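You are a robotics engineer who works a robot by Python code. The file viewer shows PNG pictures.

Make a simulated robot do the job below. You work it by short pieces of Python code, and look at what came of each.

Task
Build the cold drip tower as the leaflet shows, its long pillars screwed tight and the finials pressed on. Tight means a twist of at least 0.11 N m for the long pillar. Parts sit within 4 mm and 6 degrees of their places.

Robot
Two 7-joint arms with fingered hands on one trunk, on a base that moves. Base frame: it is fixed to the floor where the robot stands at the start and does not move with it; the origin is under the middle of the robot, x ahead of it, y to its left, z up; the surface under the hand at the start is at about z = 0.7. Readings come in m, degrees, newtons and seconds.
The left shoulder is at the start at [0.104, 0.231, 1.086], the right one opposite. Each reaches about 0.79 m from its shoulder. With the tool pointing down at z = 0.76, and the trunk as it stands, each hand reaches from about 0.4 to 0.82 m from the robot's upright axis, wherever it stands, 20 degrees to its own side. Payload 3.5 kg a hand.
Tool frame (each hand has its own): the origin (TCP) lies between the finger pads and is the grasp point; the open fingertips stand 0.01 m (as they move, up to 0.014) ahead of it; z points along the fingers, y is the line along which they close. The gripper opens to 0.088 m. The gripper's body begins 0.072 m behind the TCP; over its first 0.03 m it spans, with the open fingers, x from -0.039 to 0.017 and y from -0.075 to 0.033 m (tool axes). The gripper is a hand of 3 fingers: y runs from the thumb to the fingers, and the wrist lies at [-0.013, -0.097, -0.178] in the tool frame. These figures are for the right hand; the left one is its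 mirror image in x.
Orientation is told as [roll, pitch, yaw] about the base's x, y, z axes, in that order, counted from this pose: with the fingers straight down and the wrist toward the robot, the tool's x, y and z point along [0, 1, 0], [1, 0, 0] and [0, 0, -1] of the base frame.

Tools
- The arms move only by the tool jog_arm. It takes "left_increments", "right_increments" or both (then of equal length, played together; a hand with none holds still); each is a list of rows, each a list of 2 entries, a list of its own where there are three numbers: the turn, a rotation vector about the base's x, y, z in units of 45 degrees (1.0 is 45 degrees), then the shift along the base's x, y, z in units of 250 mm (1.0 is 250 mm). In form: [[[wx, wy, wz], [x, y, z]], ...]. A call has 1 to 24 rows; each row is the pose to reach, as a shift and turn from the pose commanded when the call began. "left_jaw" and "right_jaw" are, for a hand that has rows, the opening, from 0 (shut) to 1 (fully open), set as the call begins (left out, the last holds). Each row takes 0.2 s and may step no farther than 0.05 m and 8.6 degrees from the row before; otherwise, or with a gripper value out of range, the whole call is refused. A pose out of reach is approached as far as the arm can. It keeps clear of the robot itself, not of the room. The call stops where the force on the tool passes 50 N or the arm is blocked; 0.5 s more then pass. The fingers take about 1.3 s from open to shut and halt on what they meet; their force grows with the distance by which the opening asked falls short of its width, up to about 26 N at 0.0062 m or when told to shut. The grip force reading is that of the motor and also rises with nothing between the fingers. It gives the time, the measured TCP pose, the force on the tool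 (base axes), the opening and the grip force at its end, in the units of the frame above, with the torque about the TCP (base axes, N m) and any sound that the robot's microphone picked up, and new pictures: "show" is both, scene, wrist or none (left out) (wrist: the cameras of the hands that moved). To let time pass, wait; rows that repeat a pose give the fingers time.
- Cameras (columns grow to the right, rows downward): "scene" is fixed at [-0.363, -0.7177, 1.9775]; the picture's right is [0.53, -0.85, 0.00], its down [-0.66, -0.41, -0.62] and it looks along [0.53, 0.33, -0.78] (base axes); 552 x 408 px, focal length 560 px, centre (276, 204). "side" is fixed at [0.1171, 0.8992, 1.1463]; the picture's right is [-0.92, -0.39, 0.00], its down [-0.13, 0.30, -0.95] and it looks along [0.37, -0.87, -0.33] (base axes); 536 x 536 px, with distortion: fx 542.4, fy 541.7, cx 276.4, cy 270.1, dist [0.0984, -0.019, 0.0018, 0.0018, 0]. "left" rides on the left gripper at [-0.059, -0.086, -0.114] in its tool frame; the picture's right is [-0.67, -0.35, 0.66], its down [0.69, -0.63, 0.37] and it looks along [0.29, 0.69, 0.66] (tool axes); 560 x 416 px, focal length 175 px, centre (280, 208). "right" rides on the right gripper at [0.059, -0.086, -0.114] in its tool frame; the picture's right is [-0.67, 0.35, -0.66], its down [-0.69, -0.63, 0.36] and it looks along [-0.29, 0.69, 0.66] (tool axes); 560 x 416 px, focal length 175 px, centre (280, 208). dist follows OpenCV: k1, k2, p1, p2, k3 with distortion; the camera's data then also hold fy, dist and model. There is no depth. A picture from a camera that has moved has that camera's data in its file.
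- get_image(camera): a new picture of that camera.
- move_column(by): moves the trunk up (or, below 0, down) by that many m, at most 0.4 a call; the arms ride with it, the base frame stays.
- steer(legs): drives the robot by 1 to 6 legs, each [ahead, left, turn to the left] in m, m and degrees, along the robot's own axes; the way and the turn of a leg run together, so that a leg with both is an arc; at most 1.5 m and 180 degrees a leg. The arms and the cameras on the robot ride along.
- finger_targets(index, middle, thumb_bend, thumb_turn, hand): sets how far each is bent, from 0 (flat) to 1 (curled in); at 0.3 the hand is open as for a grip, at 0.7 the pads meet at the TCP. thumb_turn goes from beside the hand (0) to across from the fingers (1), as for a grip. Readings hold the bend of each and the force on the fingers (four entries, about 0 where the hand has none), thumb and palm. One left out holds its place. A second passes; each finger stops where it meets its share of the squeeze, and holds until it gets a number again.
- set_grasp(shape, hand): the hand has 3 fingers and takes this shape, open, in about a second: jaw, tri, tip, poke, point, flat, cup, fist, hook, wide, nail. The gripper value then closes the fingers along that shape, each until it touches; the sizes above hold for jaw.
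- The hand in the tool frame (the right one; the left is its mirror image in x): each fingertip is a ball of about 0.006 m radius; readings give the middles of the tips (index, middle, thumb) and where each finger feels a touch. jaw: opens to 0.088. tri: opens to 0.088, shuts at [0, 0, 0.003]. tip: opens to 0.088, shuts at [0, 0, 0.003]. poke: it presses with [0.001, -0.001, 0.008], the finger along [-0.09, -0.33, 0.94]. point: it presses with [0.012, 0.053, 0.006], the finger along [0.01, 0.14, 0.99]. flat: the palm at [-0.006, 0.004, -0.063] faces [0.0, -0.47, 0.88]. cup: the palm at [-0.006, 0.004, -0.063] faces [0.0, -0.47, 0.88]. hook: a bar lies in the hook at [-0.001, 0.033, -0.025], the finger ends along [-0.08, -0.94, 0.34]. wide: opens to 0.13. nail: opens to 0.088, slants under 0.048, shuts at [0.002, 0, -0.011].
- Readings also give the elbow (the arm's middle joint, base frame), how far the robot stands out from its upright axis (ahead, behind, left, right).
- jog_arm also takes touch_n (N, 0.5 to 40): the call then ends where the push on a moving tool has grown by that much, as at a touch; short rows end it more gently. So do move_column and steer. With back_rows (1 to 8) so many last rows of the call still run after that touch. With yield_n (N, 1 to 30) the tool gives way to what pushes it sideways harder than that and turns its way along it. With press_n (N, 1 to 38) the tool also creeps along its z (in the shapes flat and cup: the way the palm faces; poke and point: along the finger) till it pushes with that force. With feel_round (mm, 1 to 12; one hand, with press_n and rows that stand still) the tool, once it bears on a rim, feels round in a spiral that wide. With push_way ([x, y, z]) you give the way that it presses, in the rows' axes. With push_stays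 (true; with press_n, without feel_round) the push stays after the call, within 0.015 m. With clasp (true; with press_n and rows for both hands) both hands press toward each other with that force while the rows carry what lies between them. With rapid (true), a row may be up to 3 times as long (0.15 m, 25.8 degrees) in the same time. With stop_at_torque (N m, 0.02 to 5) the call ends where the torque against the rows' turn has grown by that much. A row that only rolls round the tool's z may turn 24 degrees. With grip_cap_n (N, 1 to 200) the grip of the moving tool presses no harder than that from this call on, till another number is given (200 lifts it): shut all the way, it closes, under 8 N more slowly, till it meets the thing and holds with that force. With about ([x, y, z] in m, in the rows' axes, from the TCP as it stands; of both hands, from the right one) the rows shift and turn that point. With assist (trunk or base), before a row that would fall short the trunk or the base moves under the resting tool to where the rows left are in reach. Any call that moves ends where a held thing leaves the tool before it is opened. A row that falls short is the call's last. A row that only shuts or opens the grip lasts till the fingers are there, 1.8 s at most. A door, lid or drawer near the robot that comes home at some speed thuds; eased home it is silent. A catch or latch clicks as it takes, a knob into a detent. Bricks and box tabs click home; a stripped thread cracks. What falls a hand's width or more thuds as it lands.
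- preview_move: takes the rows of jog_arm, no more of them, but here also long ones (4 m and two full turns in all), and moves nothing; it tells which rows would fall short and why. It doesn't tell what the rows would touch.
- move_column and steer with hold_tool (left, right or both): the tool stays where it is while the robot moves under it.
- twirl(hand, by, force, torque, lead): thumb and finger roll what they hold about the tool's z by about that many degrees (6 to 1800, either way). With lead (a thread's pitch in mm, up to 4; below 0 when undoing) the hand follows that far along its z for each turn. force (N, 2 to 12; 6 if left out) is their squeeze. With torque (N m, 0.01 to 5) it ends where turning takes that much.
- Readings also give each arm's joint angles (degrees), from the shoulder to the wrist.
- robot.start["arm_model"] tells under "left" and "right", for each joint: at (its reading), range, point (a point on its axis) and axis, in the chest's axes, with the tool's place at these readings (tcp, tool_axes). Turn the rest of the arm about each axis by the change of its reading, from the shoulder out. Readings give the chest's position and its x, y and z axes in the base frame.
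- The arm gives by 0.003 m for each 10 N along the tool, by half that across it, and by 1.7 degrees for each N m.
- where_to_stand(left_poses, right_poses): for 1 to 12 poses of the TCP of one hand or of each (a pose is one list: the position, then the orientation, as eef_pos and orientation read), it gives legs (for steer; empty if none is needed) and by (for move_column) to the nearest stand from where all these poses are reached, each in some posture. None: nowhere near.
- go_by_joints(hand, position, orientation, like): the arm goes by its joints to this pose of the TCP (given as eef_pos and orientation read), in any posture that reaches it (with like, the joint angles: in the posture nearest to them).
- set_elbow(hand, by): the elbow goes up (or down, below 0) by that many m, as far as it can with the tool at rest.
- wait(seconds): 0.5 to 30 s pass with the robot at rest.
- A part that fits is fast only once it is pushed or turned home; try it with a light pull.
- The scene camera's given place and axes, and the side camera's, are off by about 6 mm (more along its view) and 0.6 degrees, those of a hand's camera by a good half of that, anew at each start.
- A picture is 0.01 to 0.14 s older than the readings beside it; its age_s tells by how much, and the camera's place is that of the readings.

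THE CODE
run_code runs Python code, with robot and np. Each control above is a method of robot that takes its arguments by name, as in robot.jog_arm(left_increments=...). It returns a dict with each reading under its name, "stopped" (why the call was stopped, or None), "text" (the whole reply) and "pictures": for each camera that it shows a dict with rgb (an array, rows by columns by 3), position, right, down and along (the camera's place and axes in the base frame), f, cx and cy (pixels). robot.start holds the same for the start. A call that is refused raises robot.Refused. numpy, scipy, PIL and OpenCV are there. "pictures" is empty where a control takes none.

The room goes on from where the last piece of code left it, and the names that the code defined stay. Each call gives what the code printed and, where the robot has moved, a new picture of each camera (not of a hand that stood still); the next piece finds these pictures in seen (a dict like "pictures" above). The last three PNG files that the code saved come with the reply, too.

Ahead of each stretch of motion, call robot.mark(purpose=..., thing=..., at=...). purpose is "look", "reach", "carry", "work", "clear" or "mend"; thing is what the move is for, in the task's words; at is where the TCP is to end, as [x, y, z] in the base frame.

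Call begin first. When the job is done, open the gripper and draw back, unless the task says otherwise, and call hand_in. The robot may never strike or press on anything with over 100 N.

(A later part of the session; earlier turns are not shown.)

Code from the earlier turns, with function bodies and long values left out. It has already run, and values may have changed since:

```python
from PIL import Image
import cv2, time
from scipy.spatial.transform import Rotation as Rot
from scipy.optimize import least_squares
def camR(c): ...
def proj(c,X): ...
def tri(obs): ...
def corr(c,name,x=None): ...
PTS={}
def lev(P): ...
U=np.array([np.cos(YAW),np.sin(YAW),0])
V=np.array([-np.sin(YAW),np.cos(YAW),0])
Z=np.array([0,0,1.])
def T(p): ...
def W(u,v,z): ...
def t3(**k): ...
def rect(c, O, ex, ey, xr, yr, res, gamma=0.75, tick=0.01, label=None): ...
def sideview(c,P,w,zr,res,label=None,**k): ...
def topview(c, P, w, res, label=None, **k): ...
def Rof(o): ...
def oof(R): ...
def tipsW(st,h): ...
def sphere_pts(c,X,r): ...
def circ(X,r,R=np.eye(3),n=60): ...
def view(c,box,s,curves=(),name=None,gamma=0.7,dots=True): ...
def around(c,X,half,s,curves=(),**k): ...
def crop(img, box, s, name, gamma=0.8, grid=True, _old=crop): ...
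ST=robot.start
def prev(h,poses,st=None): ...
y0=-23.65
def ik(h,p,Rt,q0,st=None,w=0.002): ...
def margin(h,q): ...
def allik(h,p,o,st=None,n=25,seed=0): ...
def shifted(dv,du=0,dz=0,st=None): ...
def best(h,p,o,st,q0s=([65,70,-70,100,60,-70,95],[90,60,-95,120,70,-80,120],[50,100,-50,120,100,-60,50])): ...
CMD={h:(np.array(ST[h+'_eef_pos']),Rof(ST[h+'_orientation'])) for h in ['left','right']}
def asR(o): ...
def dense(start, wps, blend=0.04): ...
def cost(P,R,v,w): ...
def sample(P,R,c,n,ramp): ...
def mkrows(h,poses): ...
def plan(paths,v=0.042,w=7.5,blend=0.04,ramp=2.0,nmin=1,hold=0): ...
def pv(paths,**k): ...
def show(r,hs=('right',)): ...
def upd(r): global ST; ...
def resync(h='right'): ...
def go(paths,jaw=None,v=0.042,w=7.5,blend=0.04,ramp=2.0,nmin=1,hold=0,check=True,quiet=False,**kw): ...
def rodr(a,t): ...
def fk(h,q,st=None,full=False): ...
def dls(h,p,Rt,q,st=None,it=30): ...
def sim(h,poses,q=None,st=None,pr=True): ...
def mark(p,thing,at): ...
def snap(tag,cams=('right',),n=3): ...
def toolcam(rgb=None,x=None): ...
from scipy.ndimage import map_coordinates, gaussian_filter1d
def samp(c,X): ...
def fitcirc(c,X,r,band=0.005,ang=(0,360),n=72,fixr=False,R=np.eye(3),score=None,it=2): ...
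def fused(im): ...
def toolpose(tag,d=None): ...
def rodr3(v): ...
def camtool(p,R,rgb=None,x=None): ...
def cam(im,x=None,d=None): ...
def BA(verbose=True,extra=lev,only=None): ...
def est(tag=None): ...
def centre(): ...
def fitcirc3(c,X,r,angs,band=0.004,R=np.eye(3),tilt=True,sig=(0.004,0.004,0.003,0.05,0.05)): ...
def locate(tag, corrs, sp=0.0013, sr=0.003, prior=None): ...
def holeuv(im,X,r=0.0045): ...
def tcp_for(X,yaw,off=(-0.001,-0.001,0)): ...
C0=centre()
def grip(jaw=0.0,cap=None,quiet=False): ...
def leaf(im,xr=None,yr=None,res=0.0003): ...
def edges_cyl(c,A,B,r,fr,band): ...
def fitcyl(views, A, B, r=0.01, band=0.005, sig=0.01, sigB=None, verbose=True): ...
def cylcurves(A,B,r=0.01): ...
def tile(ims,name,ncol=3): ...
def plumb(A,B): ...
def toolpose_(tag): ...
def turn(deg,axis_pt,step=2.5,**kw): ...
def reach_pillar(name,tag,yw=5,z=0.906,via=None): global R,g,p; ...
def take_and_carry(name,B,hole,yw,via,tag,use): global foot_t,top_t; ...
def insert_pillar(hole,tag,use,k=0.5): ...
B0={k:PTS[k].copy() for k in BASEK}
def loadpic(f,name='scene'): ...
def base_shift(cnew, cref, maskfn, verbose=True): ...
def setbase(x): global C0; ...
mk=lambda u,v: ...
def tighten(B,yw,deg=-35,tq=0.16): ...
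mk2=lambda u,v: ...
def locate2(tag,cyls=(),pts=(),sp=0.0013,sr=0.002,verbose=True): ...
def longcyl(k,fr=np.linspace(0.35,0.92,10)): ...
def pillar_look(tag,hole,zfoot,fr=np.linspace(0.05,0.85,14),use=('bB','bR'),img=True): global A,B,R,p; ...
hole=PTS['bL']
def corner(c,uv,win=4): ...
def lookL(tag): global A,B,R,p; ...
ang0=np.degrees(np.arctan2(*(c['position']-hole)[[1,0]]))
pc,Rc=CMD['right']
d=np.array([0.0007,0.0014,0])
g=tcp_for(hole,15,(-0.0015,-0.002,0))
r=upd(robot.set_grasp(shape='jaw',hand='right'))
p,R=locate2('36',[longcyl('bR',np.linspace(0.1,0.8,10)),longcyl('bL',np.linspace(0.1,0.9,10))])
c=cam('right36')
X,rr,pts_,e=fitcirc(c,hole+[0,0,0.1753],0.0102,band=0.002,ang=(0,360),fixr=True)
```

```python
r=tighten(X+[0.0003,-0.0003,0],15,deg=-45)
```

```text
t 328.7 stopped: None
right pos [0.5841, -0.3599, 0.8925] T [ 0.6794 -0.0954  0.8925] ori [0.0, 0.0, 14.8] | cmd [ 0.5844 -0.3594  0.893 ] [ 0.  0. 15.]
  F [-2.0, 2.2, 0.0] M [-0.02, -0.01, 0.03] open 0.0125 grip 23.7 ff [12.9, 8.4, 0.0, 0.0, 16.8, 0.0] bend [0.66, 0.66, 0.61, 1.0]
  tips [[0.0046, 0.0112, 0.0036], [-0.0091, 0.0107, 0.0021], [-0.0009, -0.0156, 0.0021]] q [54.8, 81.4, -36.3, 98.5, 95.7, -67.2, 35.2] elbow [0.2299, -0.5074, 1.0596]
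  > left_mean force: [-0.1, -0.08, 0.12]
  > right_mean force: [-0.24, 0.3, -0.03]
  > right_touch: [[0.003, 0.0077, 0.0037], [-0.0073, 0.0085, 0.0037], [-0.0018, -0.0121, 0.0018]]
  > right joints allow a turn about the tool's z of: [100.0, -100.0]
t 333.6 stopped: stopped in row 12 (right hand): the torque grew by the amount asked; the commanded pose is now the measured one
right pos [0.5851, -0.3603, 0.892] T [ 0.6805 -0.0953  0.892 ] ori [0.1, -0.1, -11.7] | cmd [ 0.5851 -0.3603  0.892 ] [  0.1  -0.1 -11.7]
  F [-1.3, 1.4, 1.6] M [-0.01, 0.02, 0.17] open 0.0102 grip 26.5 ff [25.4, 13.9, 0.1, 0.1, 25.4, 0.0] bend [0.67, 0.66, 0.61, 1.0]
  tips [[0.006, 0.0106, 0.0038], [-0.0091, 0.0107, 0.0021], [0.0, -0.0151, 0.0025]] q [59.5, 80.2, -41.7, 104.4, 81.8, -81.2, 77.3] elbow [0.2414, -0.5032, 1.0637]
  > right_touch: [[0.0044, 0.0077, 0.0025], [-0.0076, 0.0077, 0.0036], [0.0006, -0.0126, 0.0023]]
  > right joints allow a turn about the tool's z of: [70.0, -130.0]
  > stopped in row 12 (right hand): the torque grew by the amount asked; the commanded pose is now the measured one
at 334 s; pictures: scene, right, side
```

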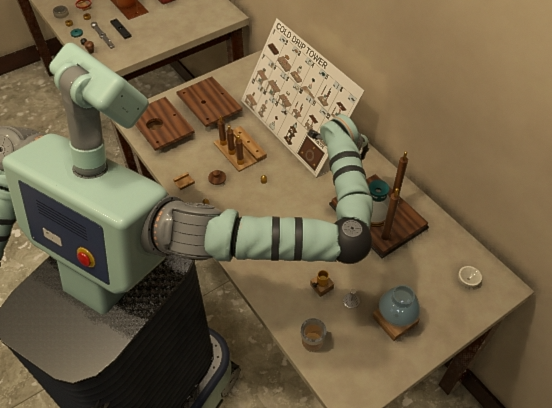

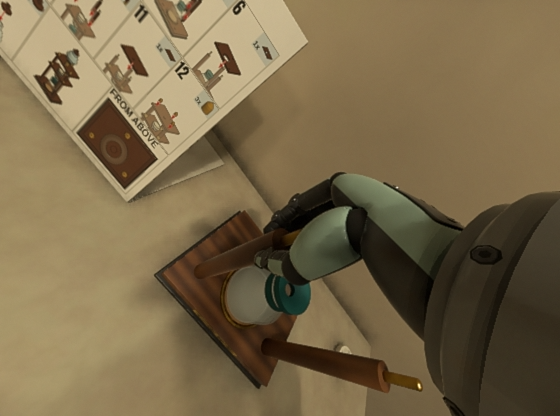

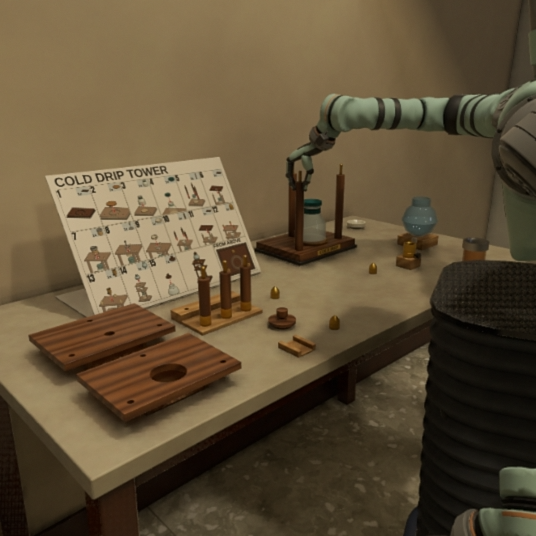

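```python
p0,R0_=CMD['right']
mark('clear','long pillar',p0+[0,0,0.09])
r=grip(0.8,quiet=True)
r=go([(p0+[0,0,0.06],R0_,0.03),(p0+[-0.04,0.02,0.10],-20)],quiet=True)
def steer_T(du,dv):
    hd=np.radians(ST['robot x, y, heading'][2]); d=du*U+dv*V
    leg=[float(d[0]*np.cos(hd)+d[1]*np.sin(hd)),float(-d[0]*np.sin(hd)+d[1]*np.cos(hd)),float(-np.degrees(hd))]
    r=upd(robot.steer(legs=[leg])); print(leg,r['robot x, y, heading'],T(np.r_[r['robot x, y, heading'][:2],0]),r['stopped'])
    e=est(); CMD['right']=(e[0],e[1]); resync('left'); show(r); return r
MC=(PTS['mL']+PTS['mR'])/2+0.030*U
mark('reach','middle shelf',MC+0.06*U-[0,0,0.004])
r=steer_T(-0.005,0.25)
```

```text
[0.09490011933011516, 0.2313416679959101, 0.2] [0.0924, 0.2294, 0.1] [-0.0074  0.2472  0.    ] None
t 338.9 stopped: None
right pos [0.6382, -0.1082, 0.9931] T [0.628  0.1569 0.9931] ori [-0.3, -0.2, -19.7] | cmd [ 0.6385 -0.1081  0.9925] [ -0.2  -0.2 -19.7]
  F [-0.2, -0.6, 0.4] M [-0.03, 0.01, 0.02] open 0.0709 grip 0.1 ff [0.0, 0.1, 0.1, 0.1, 0.0, 0.0] bend [0.38, 0.38, 0.38, 0.98]
  tips [[0.0051, 0.0409, 0.0041], [-0.0087, 0.0413, 0.0043], [0.0002, -0.0423, 0.0029]] q [73.0, 87.2, -41.9, 114.0, 99.1, -102.4, 97.2] elbow [0.3272, -0.2737, 1.1136]
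at 339 s; pictures: scene, right, left, side
```

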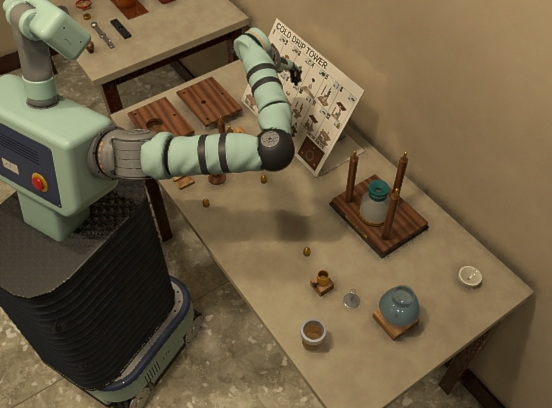

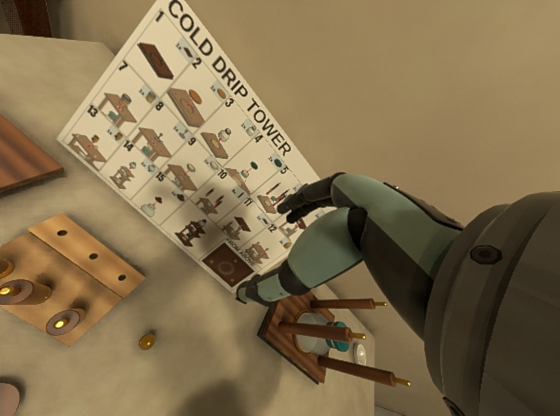

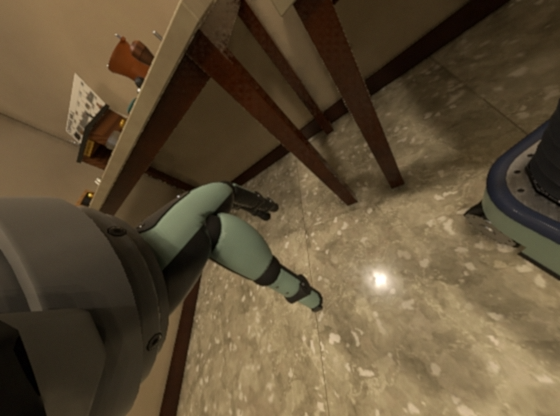

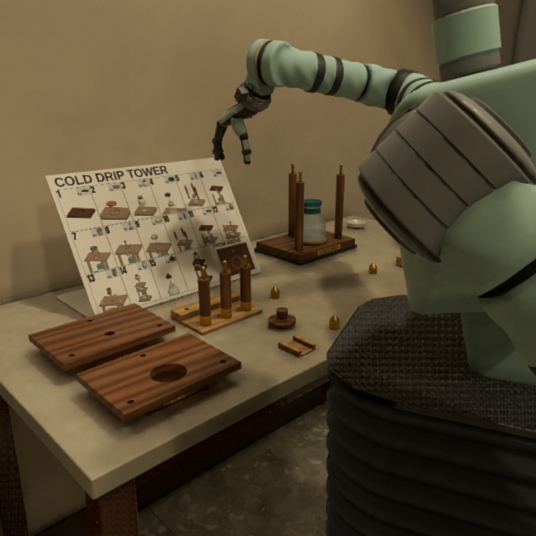

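```python
snap('37',('right','side','scene'),5)
mk3=lambda u,v:((u<-0.045)|(v<-0.10))&(np.hypot(u,v)>0.05)
x=base_shift(cam('scene37'),cam('scene14'),mk3); setbase(x)
PIN={}
for k in ['bL','bR','bB']:
    A,B=fitcyl([(cam('scene37'),np.linspace(0.3,0.9,12)),(cam('side37'),np.linspace(0.1,0.9,14))],PTS[k],PTS[k]+[0,0,0.175],sig=0.0007,sigB=0.002,verbose=False)
    print(k,((A-PTS[k])*1000).round(1),((B-PTS[k])*1000).round(1)); PIN[k]=PTS[k]+[0,0,0.200]
c=cam('right37')
tile([view(c,(250,280,430,400),5,[PIN[k] for k in PIN]+[PTS['bcFRb'],PTS['bcBL']]),view(c,(0,200,180,360),4,[PTS[k] for k in ['short1','short2','short3','rackFR']])],'a.png')
tile([around(cam(i),PIN[k],8,18,[PIN[k]]) for i in ['scene37','side37'] for k in PIN],'b.png')
gm=MC+0.060*U; gm[2]=0.731; gm=gm-asR(y0)@np.array([-0.001,0,0])
pv({'right':[(gm+[0,-0.04,0.16],y0,0.08),(gm+[0,0,0.04],y0),(gm,y0)]})
pv({'right':[(gm+[0,0,0.25],y0,0.08),(C0+0.06*U+[0,0,0.25],y0),(C0+0.06*U+[0,0,0.18],y0)]})
```

```text
base shift mm [0.9  0.15] deg 0.42 med 0.025
bL [-0.3  0.   0. ] [ -0.6   0.4 175. ]
bR [-0.3  0.1  0. ] [ -0.5   0.8 175. ]
bB [-0.3 -0.   0. ] [ -0.5   0.8 175. ]
15 rows: every row is in reach
right fingertips at the last pose, as now bent (base frame): [[0.633, 0.271, 0.727], [0.627, 0.259, 0.727], [0.555, 0.3, 0.728]]
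24 rows: every row is in reach
right fingertips at the last pose, as now bent (base frame): [[0.674, -0.482, 0.905], [0.668, -0.495, 0.905], [0.596, -0.453, 0.906]]
at 339 s; pictures: scene, side, a.png, b.png
```

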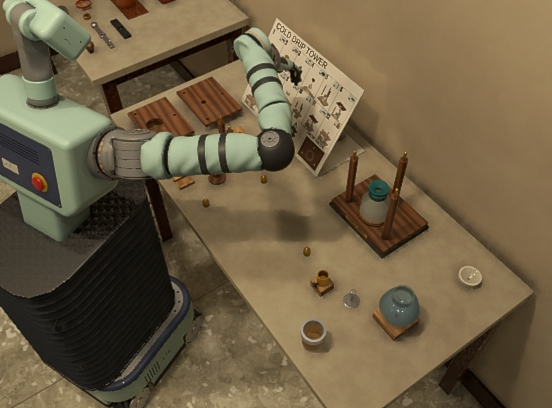

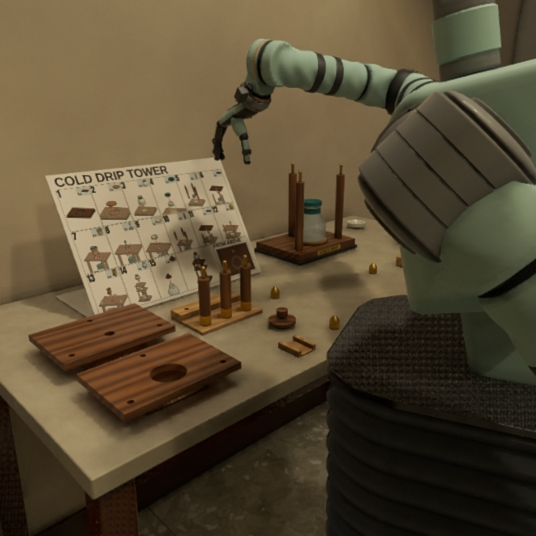

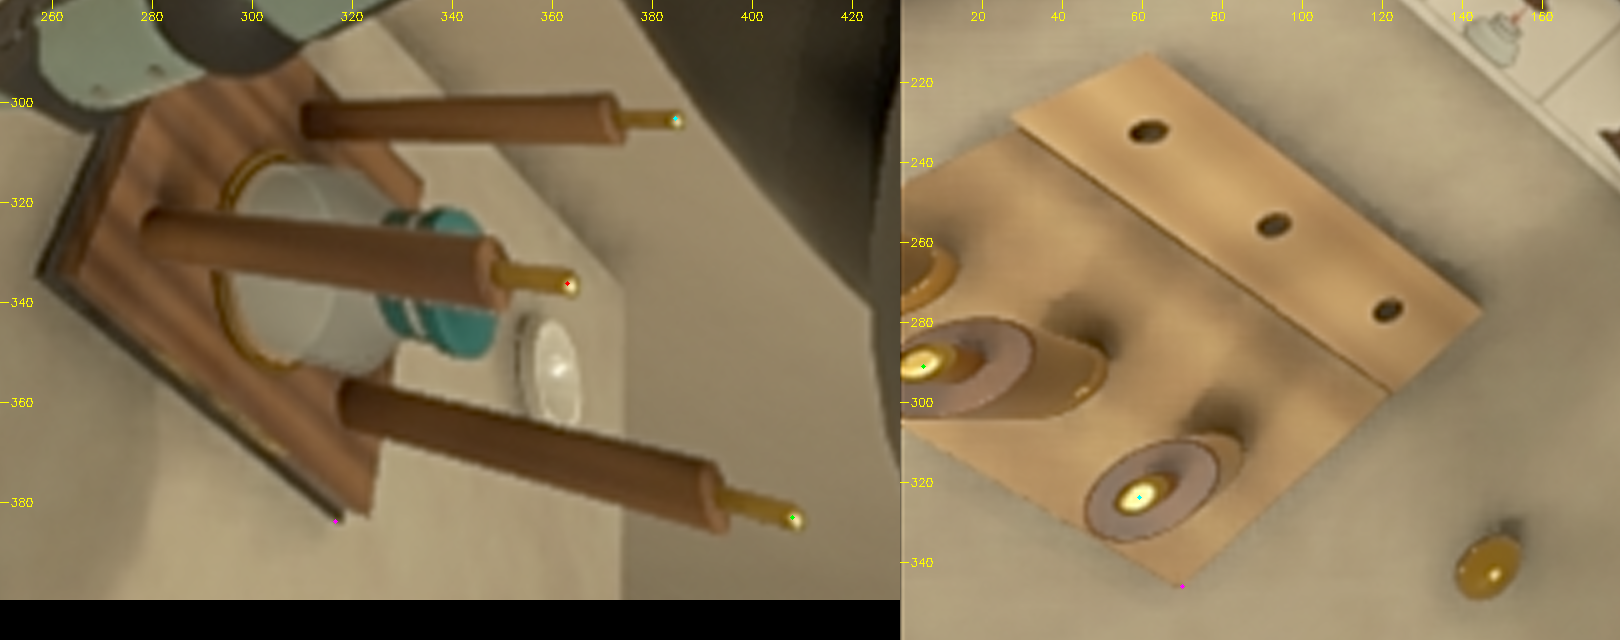

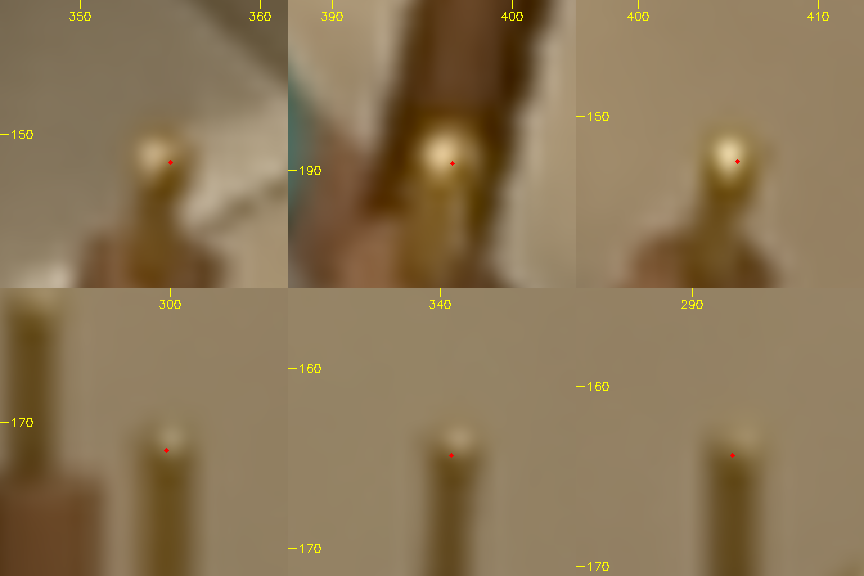

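```python
for k in PIN: PIN[k]=PTS[k]+[-0.0004,0.0005,0.2005]
mark('reach','middle shelf',gm)
r=go([(gm+[0,-0.04,0.16],y0,0.08),(gm+[0,0,0.06],y0),(gm+[0,0,0.022],y0)],jaw=0.9,hold=1)
snap('38',('right','side'),2); c=cam('right38'); p,R=toolpose('38')
def shelfcurves(Cs,Rs,rc=0.0265,th=0.012):
    u_,v_,n_=Rs[:,0],Rs[:,1],Rs[:,2]
    P4=[Cs+a*u_+b*v_ for a,b in [(-0.048,0.098),(-0.048,-0.098),(0.090,-0.098),(0.090,0.098)]]
    ed=np.vstack([np.linspace(P4[i],P4[(i+1)%4],40) for i in range(4)])
    return [ed,circ(Cs,rc,Rs)]+[circ(Cs+a*u_+b*v_,0.0045,Rs,24) for a,b in [(-0.03,0.078),(-0.03,-0.078),(0.072,0)]]
RT=np.array([U,V,Z]).T
view(c,(60,90,400,416),3.3,shelfcurves(MC,RT)+[sphere_pts(c,x,0.006) for x in p+np.array(ST['right_fingertips'])@R.T],name='a.png')
Image.fromarray(sideview(cam('side38'),MC,0.13,(0.66,0.82),0.00025)).save('b.png')
```

```text
t 342.9 stopped: None
right pos [0.5928, 0.2849, 0.7513] T [0.4287 0.4988 0.7513] ori [0.0, -0.1, -23.7] | cmd [0.594  0.2846 0.753 ] [  0.    0.  -23.7]
  F [0.2, -0.1, -0.3] M [0.04, -0.04, 0.0] open 0.08 grip 0.0 ff [0.0, 0.0, 0.0, 0.0, 0.0, 0.0] bend [0.34, 0.34, 0.33, 0.98]
  tips [[0.005, 0.0455, 0.0035], [-0.0085, 0.0463, 0.0037], [0.0, -0.0462, 0.0021]] q [86.8, 15.2, -83.1, 88.4, 80.9, -119.9, 158.0] elbow [0.4824, 0.0324, 0.9895]
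  > right joints allow a turn about the tool's z of: [10.0, -90.0]
at 343 s; pictures: scene, right, side, a.png, b.png
```

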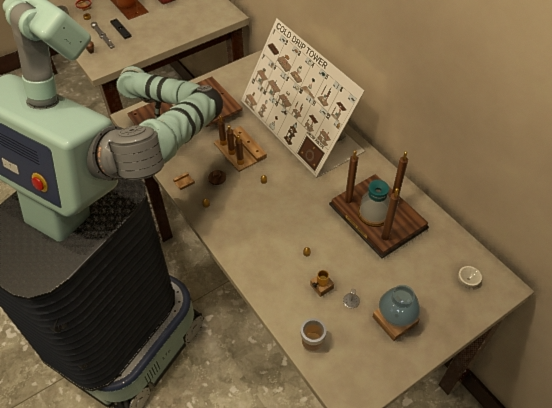

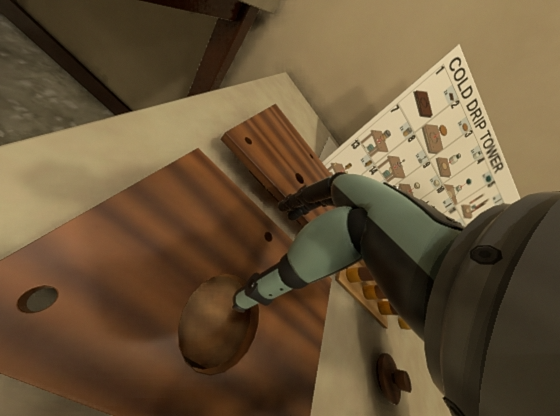

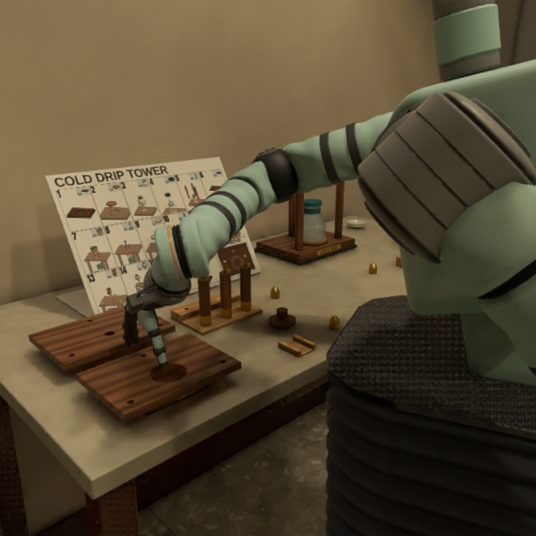

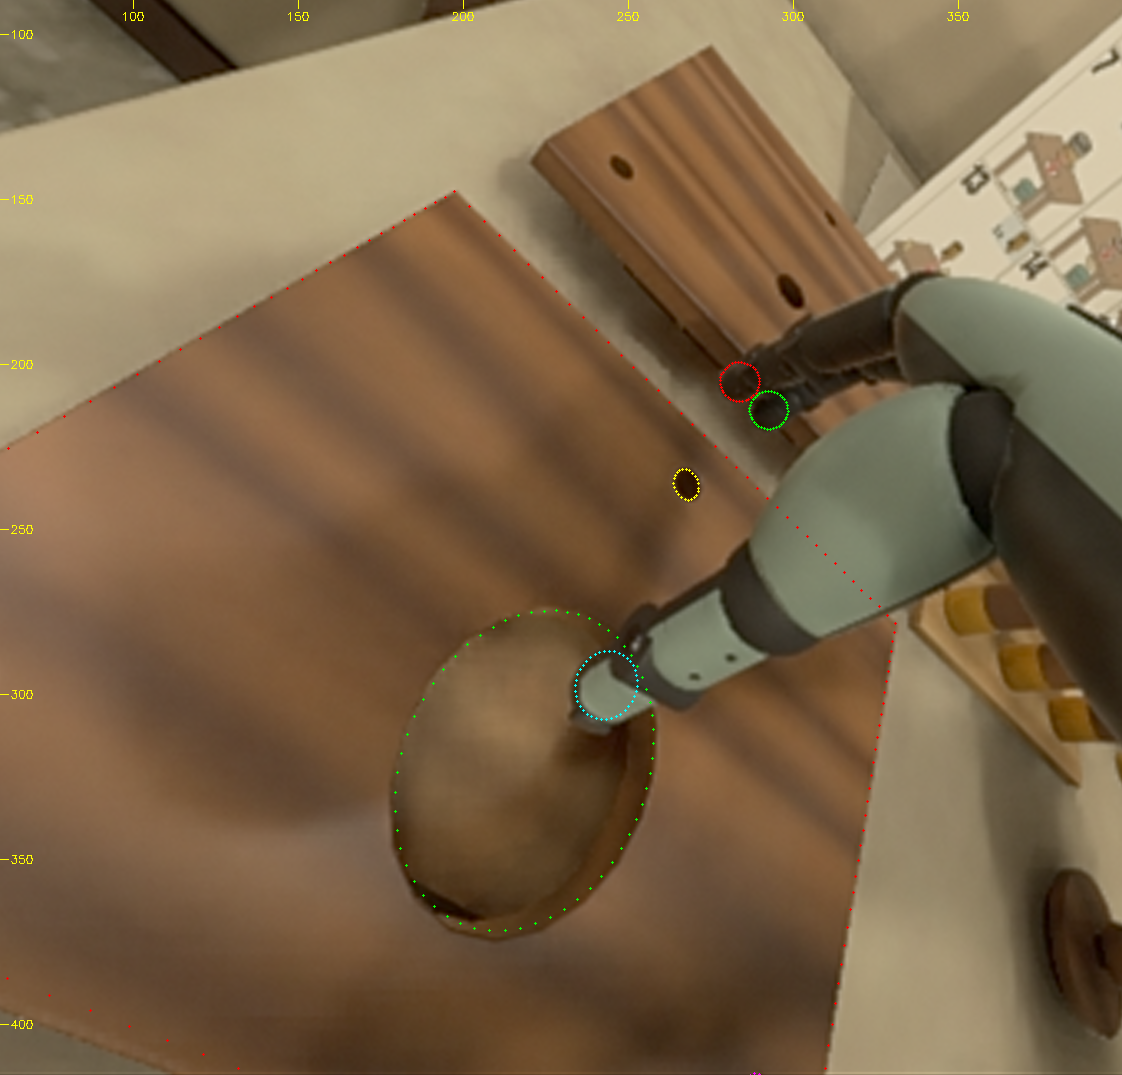

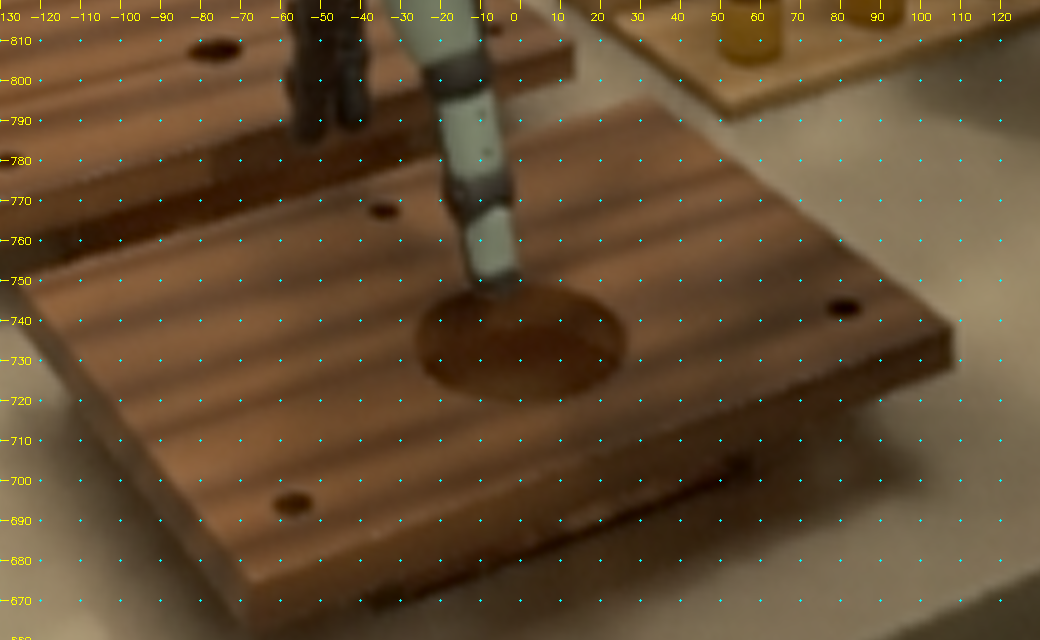

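```python
c=cam('right38')
def holeuv2(im,X,r=0.0045,R=np.eye(3),band=0.003):
    c=cam(im); Xf,rr,_,e=fitcirc(c,X,r,band=band,R=R,fixr=True,it=3); return proj(c,Xf)[0]
uvs={k:holeuv2('right38',PTS[k]) for k in ['mL','mB','tL']}; uvs['MC']=holeuv2('right38',MC,0.0268)
p,R=locate('38',[(PTS[k],uvs[k],0.3) for k in ['mB','tL']]+[(PTS['mL'],uvs['mL'],0.8),(MC,uvs['MC'],0.5)])
pc,Rc=CMD['right']; print('cmd-actual',pc-p)
g=MC+0.0605*U-asR(y0)@np.array([-0.001,0,0]); g[2]=0.7305
CMD['right']=(0.5*(pc+p),Rc)
r=go([(g,y0)],v=0.008,ramp=1,hold=1)
snap('39',('right',),2); c=cam('right39')
uvs={k:holeuv2('right39',PTS[k]) for k in ['mB','tL']}; uvs['MC']=holeuv2('right39',MC,0.0268)
p,R=locate('39',[(PTS[k],uvs[k],0.3) for k in ['mB','tL']]+[(MC,uvs['MC'],0.5)]); c=cam('right39')
print('shelf centre in tool',R.T@(MC-p))
view(c,(0,90,400,416),3,shelfcurves(MC,RT)+[sphere_pts(c,x,0.006) for x in p+np.array(ST['right_fingertips'])@R.T],name='a.png')
```

```text
locate 38 [0.5932 0.2856 0.7515] [ -0.01   0.04 -23.67] shift [ 0.2 -0.1 -0.3] res [ 0.  -0.  -0.1  0.2 -0.4 -0.1  0.3 -0.2]
cmd-actual [ 0.0009 -0.0009  0.0015]
t 344.0 stopped: None
right pos [0.5936, 0.2835, 0.7315] T [0.43   0.4978 0.7315] ori [0.0, -0.2, -23.7] | cmd [0.5945 0.2844 0.7305] [  0.    0.  -23.7]
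  F [0.7, -0.1, -0.3] M [0.0, -0.01, 0.0] open 0.08 grip 0.1 ff [0.1, 0.0, 0.0, 0.0, 0.0, 0.0] bend [0.34, 0.34, 0.33, 0.98]
  tips [[0.005, 0.0455, 0.0035], [-0.0085, 0.0463, 0.0037], [0.0, -0.0462, 0.0021]] q [84.8, 14.1, -84.3, 85.9, 77.3, -117.0, 156.2] elbow [0.4775, 0.031, 0.9794]
  > right joints allow a turn about the tool's z of: [10.0, -90.0]
locate 39 [0.5946 0.2847 0.7298] [  0.03  -0.15 -23.64] shift [ 0.9  0.6 -1.3] res [ 0.1  0.2 -0.1 -0.1 -0.  -0.3]
shelf centre in tool [-0.0013 -0.0605 -0.0054]
at 344 s; pictures: scene, right, side, a.png
```

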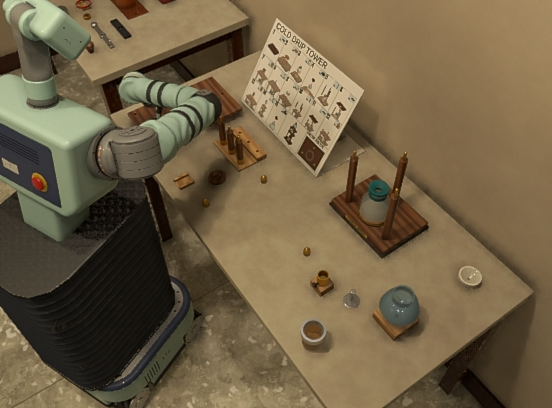

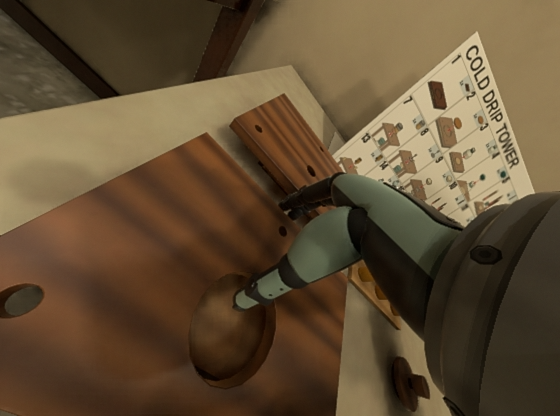

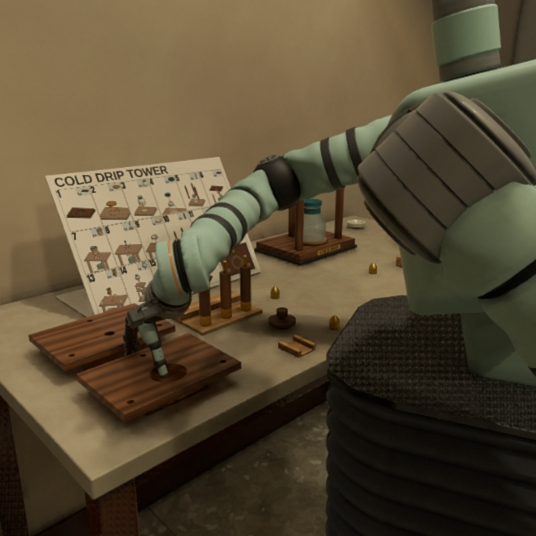

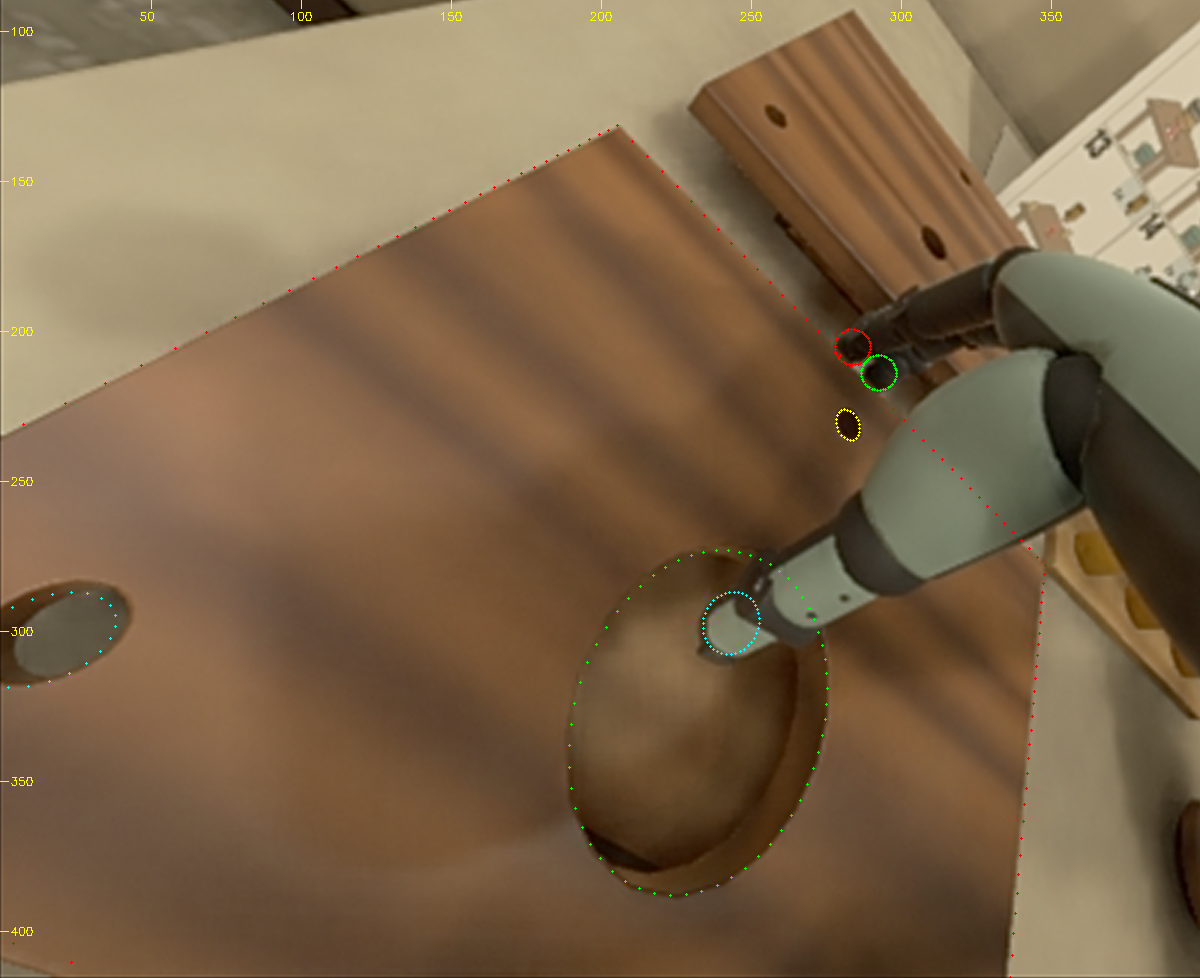

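```python
r=grip(0,20)
pc,Rc=CMD['right']
mark('carry','middle shelf',C0+0.0605*U+[0,0,0.183])
r=go([(pc+[0,0,0.022],Rc)],v=0.006,ramp=1.5,hold=2)
def fit_shelf(cams,Cs,Rs,rc=0.0267,sig=(0.004,0.04),edges_use=None,verbose=True,iters=3,b0=5.0):
    # edge fit of the shelf's top face; cams: list of (camera, mask function on shelf coords or None)
    feats=[]
    for t in np.linspace(0.03,0.97,24):
        feats+=[((-0.0485+t*0.1385,0.0982),(0,1)),((-0.0485+t*0.1385,-0.0982),(0,-1)),((0.090,-0.098+t*0.196),(1,0)),((-0.0485,-0.098+t*0.196),(-1,0))]
    for a in np.linspace(0,2*np.pi,40,endpoint=False): feats.append(((rc*np.cos(a),rc*np.sin(a)),(np.cos(a),np.sin(a))))
    for (a0,b_) in [(-0.03,0.078),(-0.03,-0.078),(0.072,0)]:
        for a in np.linspace(0,2*np.pi,14,endpoint=False): feats.append(((a0+0.0046*np.cos(a),b_+0.0046*np.sin(a)),(np.cos(a),np.sin(a))))
    Fp=np.array([[*f[0],0] for f in feats]); Fn=np.array([[*f[1],0] for f in feats]); x=np.zeros(6); bp=b0
    def pose(x): return Cs+x[3:],rodr3(x[:3])@Rs
    for it in range(iters):
        Cc,Rr=pose(x); M=[]
        for c,mf in cams:
            uv=proj(c,Cc+Fp@Rr.T); tg=proj(c,Cc+(Fp+1e-4*np.cross([0,0,1],Fn))@Rr.T)-uv; tg/=np.linalg.norm(tg,axis=1)[:,None]; nn=np.c_[-tg[:,1],tg[:,0]]
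            H_,W_=c['rgb'].shape[:2]; ok=(uv[:,0]>4)&(uv[:,0]<W_-5)&(uv[:,1]>4)&(uv[:,1]<H_-5)&(((Cc+Fp@Rr.T-c['position'])@camR(c)[2])>0.01)
            if mf: ok&=mf(Fp,uv)
            idx=[];obs=[]
            for i in np.where(ok)[0]:
                ss=np.linspace(-bp,bp,41); q=uv[i]+np.outer(ss,nn[i]); s=np.stack([map_coordinates(c['rgb'][...,k],[q[:,1],q[:,0]],order=1,mode='nearest') for k in range(3)],-1)
                g=np.linalg.norm(gaussian_filter1d(np.log(s+10),max(1,0.5/(ss[1]-ss[0])),axis=0,order=1,mode='nearest'),axis=1)/(ss[1]-ss[0]); k=np.argmax(g*(1-0.3*(ss/bp)**2))
                if 0<k<40 and g[k]>0.04: idx.append(i); obs.append(q[k])
            M.append((c,np.array(idx,int),np.array(obs),nn[idx]))
        def f(x):
            Cc,Rr=pose(x)
            return np.concatenate([((proj(c,Cc+Fp[i]@Rr.T)-o)*n).sum(1)/0.35 for c,i,o,n in M if len(i)]+[x[:3]/sig[1],x[3:]/sig[0]])
        o=least_squares(f,x,loss='cauchy',x_scale=[0.01]*3+[0.001]*3); x=o.x; bp=max(1.8,bp*0.55)
    Cc,Rr=pose(x); sd=np.sqrt(np.diag(np.linalg.inv(o.jac.T@o.jac)))
    if verbose: print('shelf',Cc,'rot vs table (about u,v,z deg)',np.degrees(RT.T@Rot.from_matrix(Rr@RT.T).as_rotvec()).round(2),'sd',np.degrees(sd[:3]).round(2),(sd[3:]*1000).round(2),'n',[len(m[1]) for m in M],'med',np.median(np.abs(o.fun)).round(2))
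    return Cc,Rr
def handmask(Fp,uv):
    poly=np.array([(268,222),(275,195),(330,165),(560,165),(560,416),(430,416),(420,330),(362,262),(315,300),(275,312),(236,318),(228,290),(250,268),(285,250),(295,232)],np.float32)
    return np.array([cv2.pointPolygonTest(poly,(float(a),float(b)),False)<0 for a,b in uv])
print('on the riser:'); Cr,Rr_=fit_shelf([(cam('right39'),handmask)],MC,RT)
snap('40',('right','side'),2); p,R=toolpose_('40'); c=cam('right40')
Cs,Rs=fit_shelf([(c,handmask)],MC+(p-toolpose('39')[0]),RT,b0=8,iters=4); print('in tool',R.T@(Cs-p))
view(c,(0,90,400,416),3,shelfcurves(Cs,Rs),name='a.png')
view(cam('side40'),(60,290,260,430),6,shelfcurves(Cs,Rs),name='b.png')
```

```text
t 345.5 stopped: None
right pos [0.5932, 0.283, 0.731] T [0.4299 0.4972 0.731 ] ori [0.0, -0.2, -23.7] | cmd [0.5945 0.2844 0.7305] [  0.    0.  -23.7]
  F [0.6, -0.3, 0.6] M [0.02, -0.04, -0.02] open 0.0617 grip 20.7 ff [1.6, 0.3, 0.0, 0.1, 2.0, 0.1] bend [0.44, 0.43, 0.41, 0.99]
  tips [[0.0045, 0.034, 0.0034], [-0.0105, 0.0348, 0.0031], [0.0006, -0.038, 0.0028]] q [84.7, 14.2, -84.3, 86.1, 77.2, -117.0, 156.4] elbow [0.4775, 0.0309, 0.977]
  > left_mean force: [0.1, -0.16, -0.1]
  > right_mean force: [-0.14, 0.2, -0.01]
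  > right_touch: [[0.0045, 0.0299, 0.0032], -, [0.0001, -0.0328, 0.0032]]
  > right joints allow a turn about the tool's z of: [10.0, -90.0]
t 347.3 stopped: None
right pos [0.594, 0.2813, 0.7528] T [0.4313 0.496  0.7528] ori [0.0, -0.2, -23.7] | cmd [0.5945 0.2844 0.7525] [  0.    0.  -23.7]
  F [0.5, 0.4, -2.1] M [-0.02, -0.09, 0.01] open 0.06 grip 20.0 ff [12.0, 6.7, 0.1, 0.0, 18.7, 0.0] bend [0.45, 0.45, 0.42, 0.99]
  tips [[0.0048, 0.033, 0.0041], [-0.0094, 0.0328, 0.003], [0.0003, -0.0366, 0.003]] q [86.6, 15.5, -83.0, 88.7, 80.8, -120.1, 157.9] elbow [0.481, 0.0257, 0.9894]
  > left_mean force: [0.22, -0.31, -0.25]
  > right_mean force: [-0.41, -0.17, -2.06]
  > right_touch: [[0.0052, 0.0293, 0.0036], [-0.0088, 0.03, 0.0035], [0.0003, -0.0333, 0.0025]]
  > right joints allow a turn about the tool's z of: [10.0, -90.0]
on the riser:
shelf [0.5387 0.3074 0.7345] rot vs table (about u,v,z deg) [ 0.36  0.07 -0.21] sd [0.07 0.09 0.05] [0.07 0.06 0.08] n [99] med 0.43
shelf [0.5374 0.3053 0.7561] rot vs table (about u,v,z deg) [ 1.14 -0.68 -0.54] sd [0.09 0.11 0.06] [0.08 0.05 0.09] n [100] med 0.64
in tool [-0.0013 -0.0606 -0.0044]
at 347 s; pictures: scene, right, side, a.png, b.png
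```

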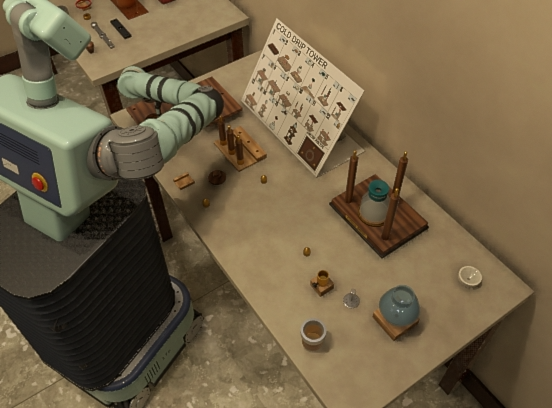

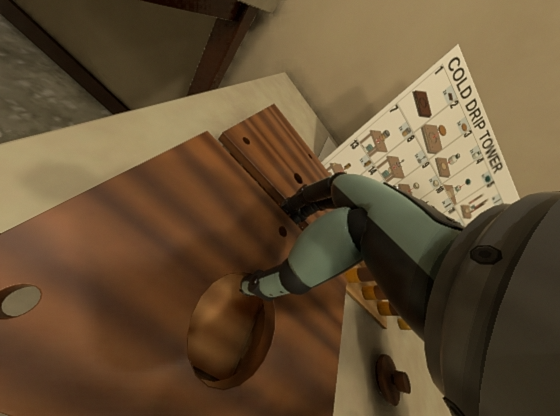

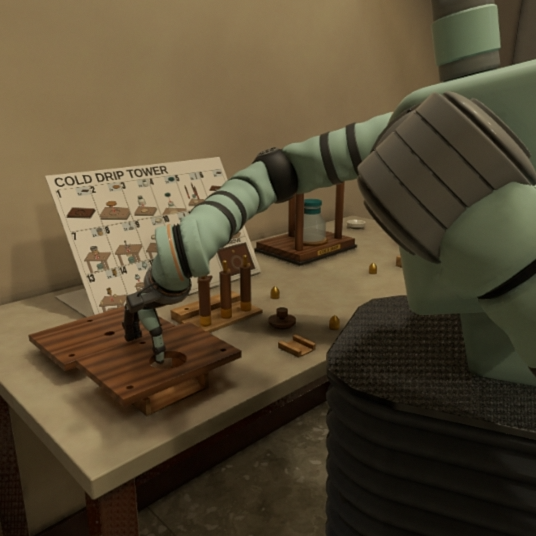

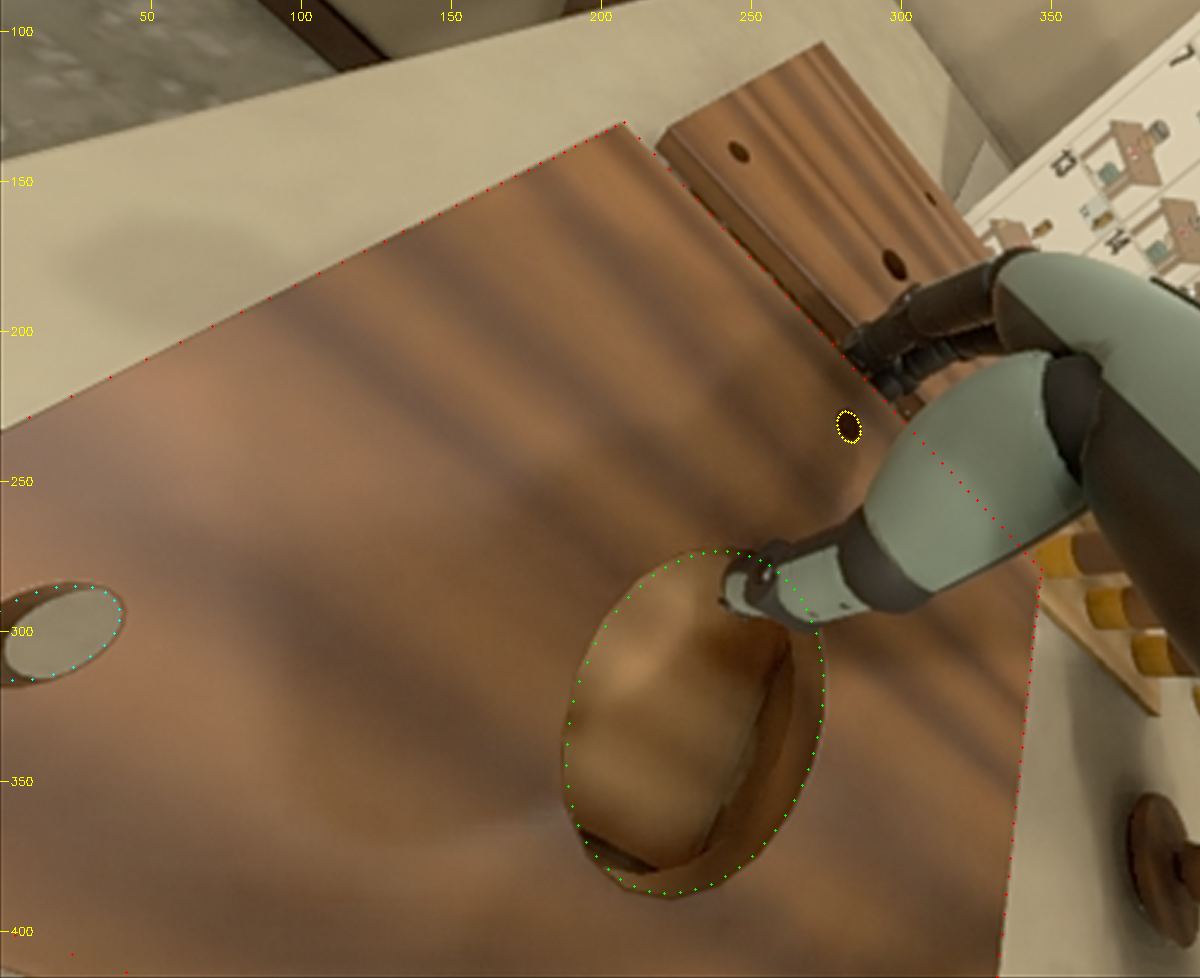

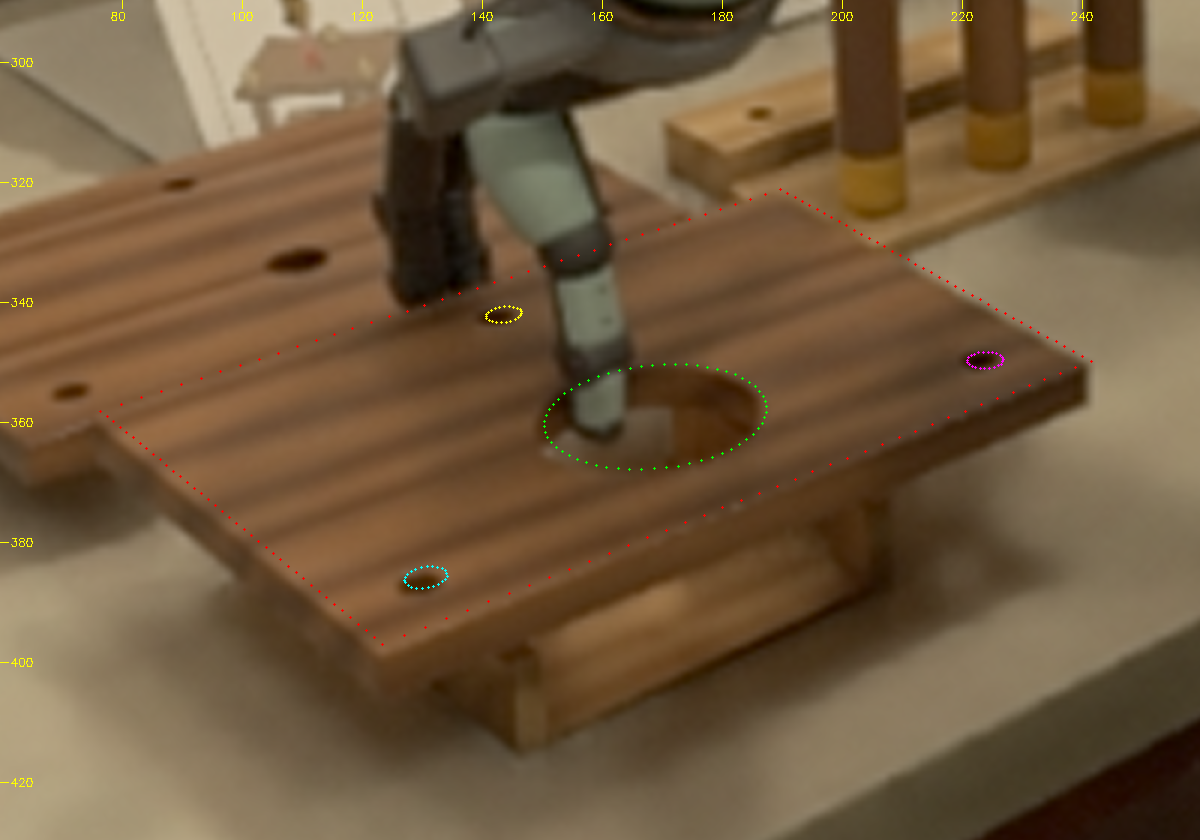

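```python
BIAS=rodr3(RT@np.radians([0.36,0.07,-0.21]))
def shelf_target(Cs,Rs,p,R,zc):
    # tool pose that puts the shelf level, centred and turned to the pins, its top face at height zc
    Rtrue=BIAS.T@Rs; Rw=rodr3(Z*xb[2])@RT; Q=Rw@Rtrue.T
    Ct=np.r_[((PIN['bL']+PIN['bR'])/2+0.030*Rw[:,0])[:2],zc]
    return Ct-Q@(Cs-p),Q,Ct,Rw
xb=x.copy()
print('yaw of shelf on riser',np.degrees(np.arctan2(*(PTS['mL']-PTS['mR'])[[0,1]])),'yaw pins',np.degrees(np.arctan2(*(PIN['bL']-PIN['bR'])[[0,1]])),'B0',np.degrees(np.arctan2(*(B0['bL']-B0['bR'])[[0,1]])))
pn,Q,Ct,Rw=shelf_target(Cs,Rs,p,R,0.933+0.012+0.008); pc,Rc=CMD['right']; Rn=Q@Rc
print(pn,oof(Rn))
r=go([(pc+[0.01,-0.03,0.19],Rc,0.10),(pn+[0,0,0.04],Rn,0.03),(pn,Rn)],v=0.04,hold=0)
snap('41',('right','side','scene'),3); p,R=toolpose_('41'); c=cam('right41')
Cs,Rs=fit_shelf([(c,handmask)],Ct,Rw,b0=8,iters=4); print('in tool',R.T@(Cs-p),'off',Cs-Ct)
pins=[PIN[k] for k in PIN]
view(c,(0,90,400,416),3,shelfcurves(Cs,Rs)+pins+[circ(C0+[0,0,0.002],0.047)],name='a.png')
tile([view(cam('side41'),(265,130,365,200),9,shelfcurves(Cs,Rs)+pins),view(cam('scene41'),(335,115,445,215),8,shelfcurves(Cs,Rs)+pins)],'b.png')
```

```text
yaw of shelf on riser 23.682353232090804 yaw pins 23.338891678742822 B0 23.754079577214288
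[ 0.6355 -0.4665  0.948 ] [ -0.778    0.7549 -22.9104]
t 353.3 stopped: None
right pos [0.635, -0.4669, 0.9478] T [ 0.769  -0.173   0.9478] ori [-0.9, 0.9, -23.1] | cmd [ 0.6355 -0.4665  0.948 ] [ -0.8   0.8 -22.9]
  F [-0.9, -0.3, -2.4] M [-0.03, -0.05, 0.0] open 0.0563 grip 19.8 ff [11.5, 6.8, 0.1, 0.0, 18.3, 0.0] bend [0.46, 0.46, 0.44, 0.99]
  tips [[0.0049, 0.033, 0.0022], [-0.01, 0.0329, 0.0027], [0.0009, -0.0367, 0.0028]] q [54.7, 89.0, -31.1, 48.1, 107.9, -72.2, 16.7] elbow [0.2999, -0.2909, 1.092]
  > right_touch: [[0.0056, 0.0291, 0.0032], [-0.0093, 0.0292, 0.0021], [0.001, -0.0329, 0.0029]]
  > right joints allow a turn about the tool's z of: [80.0, -20.0]
shelf [ 0.5797 -0.442   0.9523] rot vs table (about u,v,z deg) [-0.15  0.1  -1.34] sd [0.08 0.1  0.05] [0.06 0.05 0.1 ] n [99] med 0.54
in tool [ 0.001  -0.0607 -0.0038] off [ 0.0005  0.0021 -0.0007]
at 353 s; pictures: scene, right, side, a.png, b.png
```

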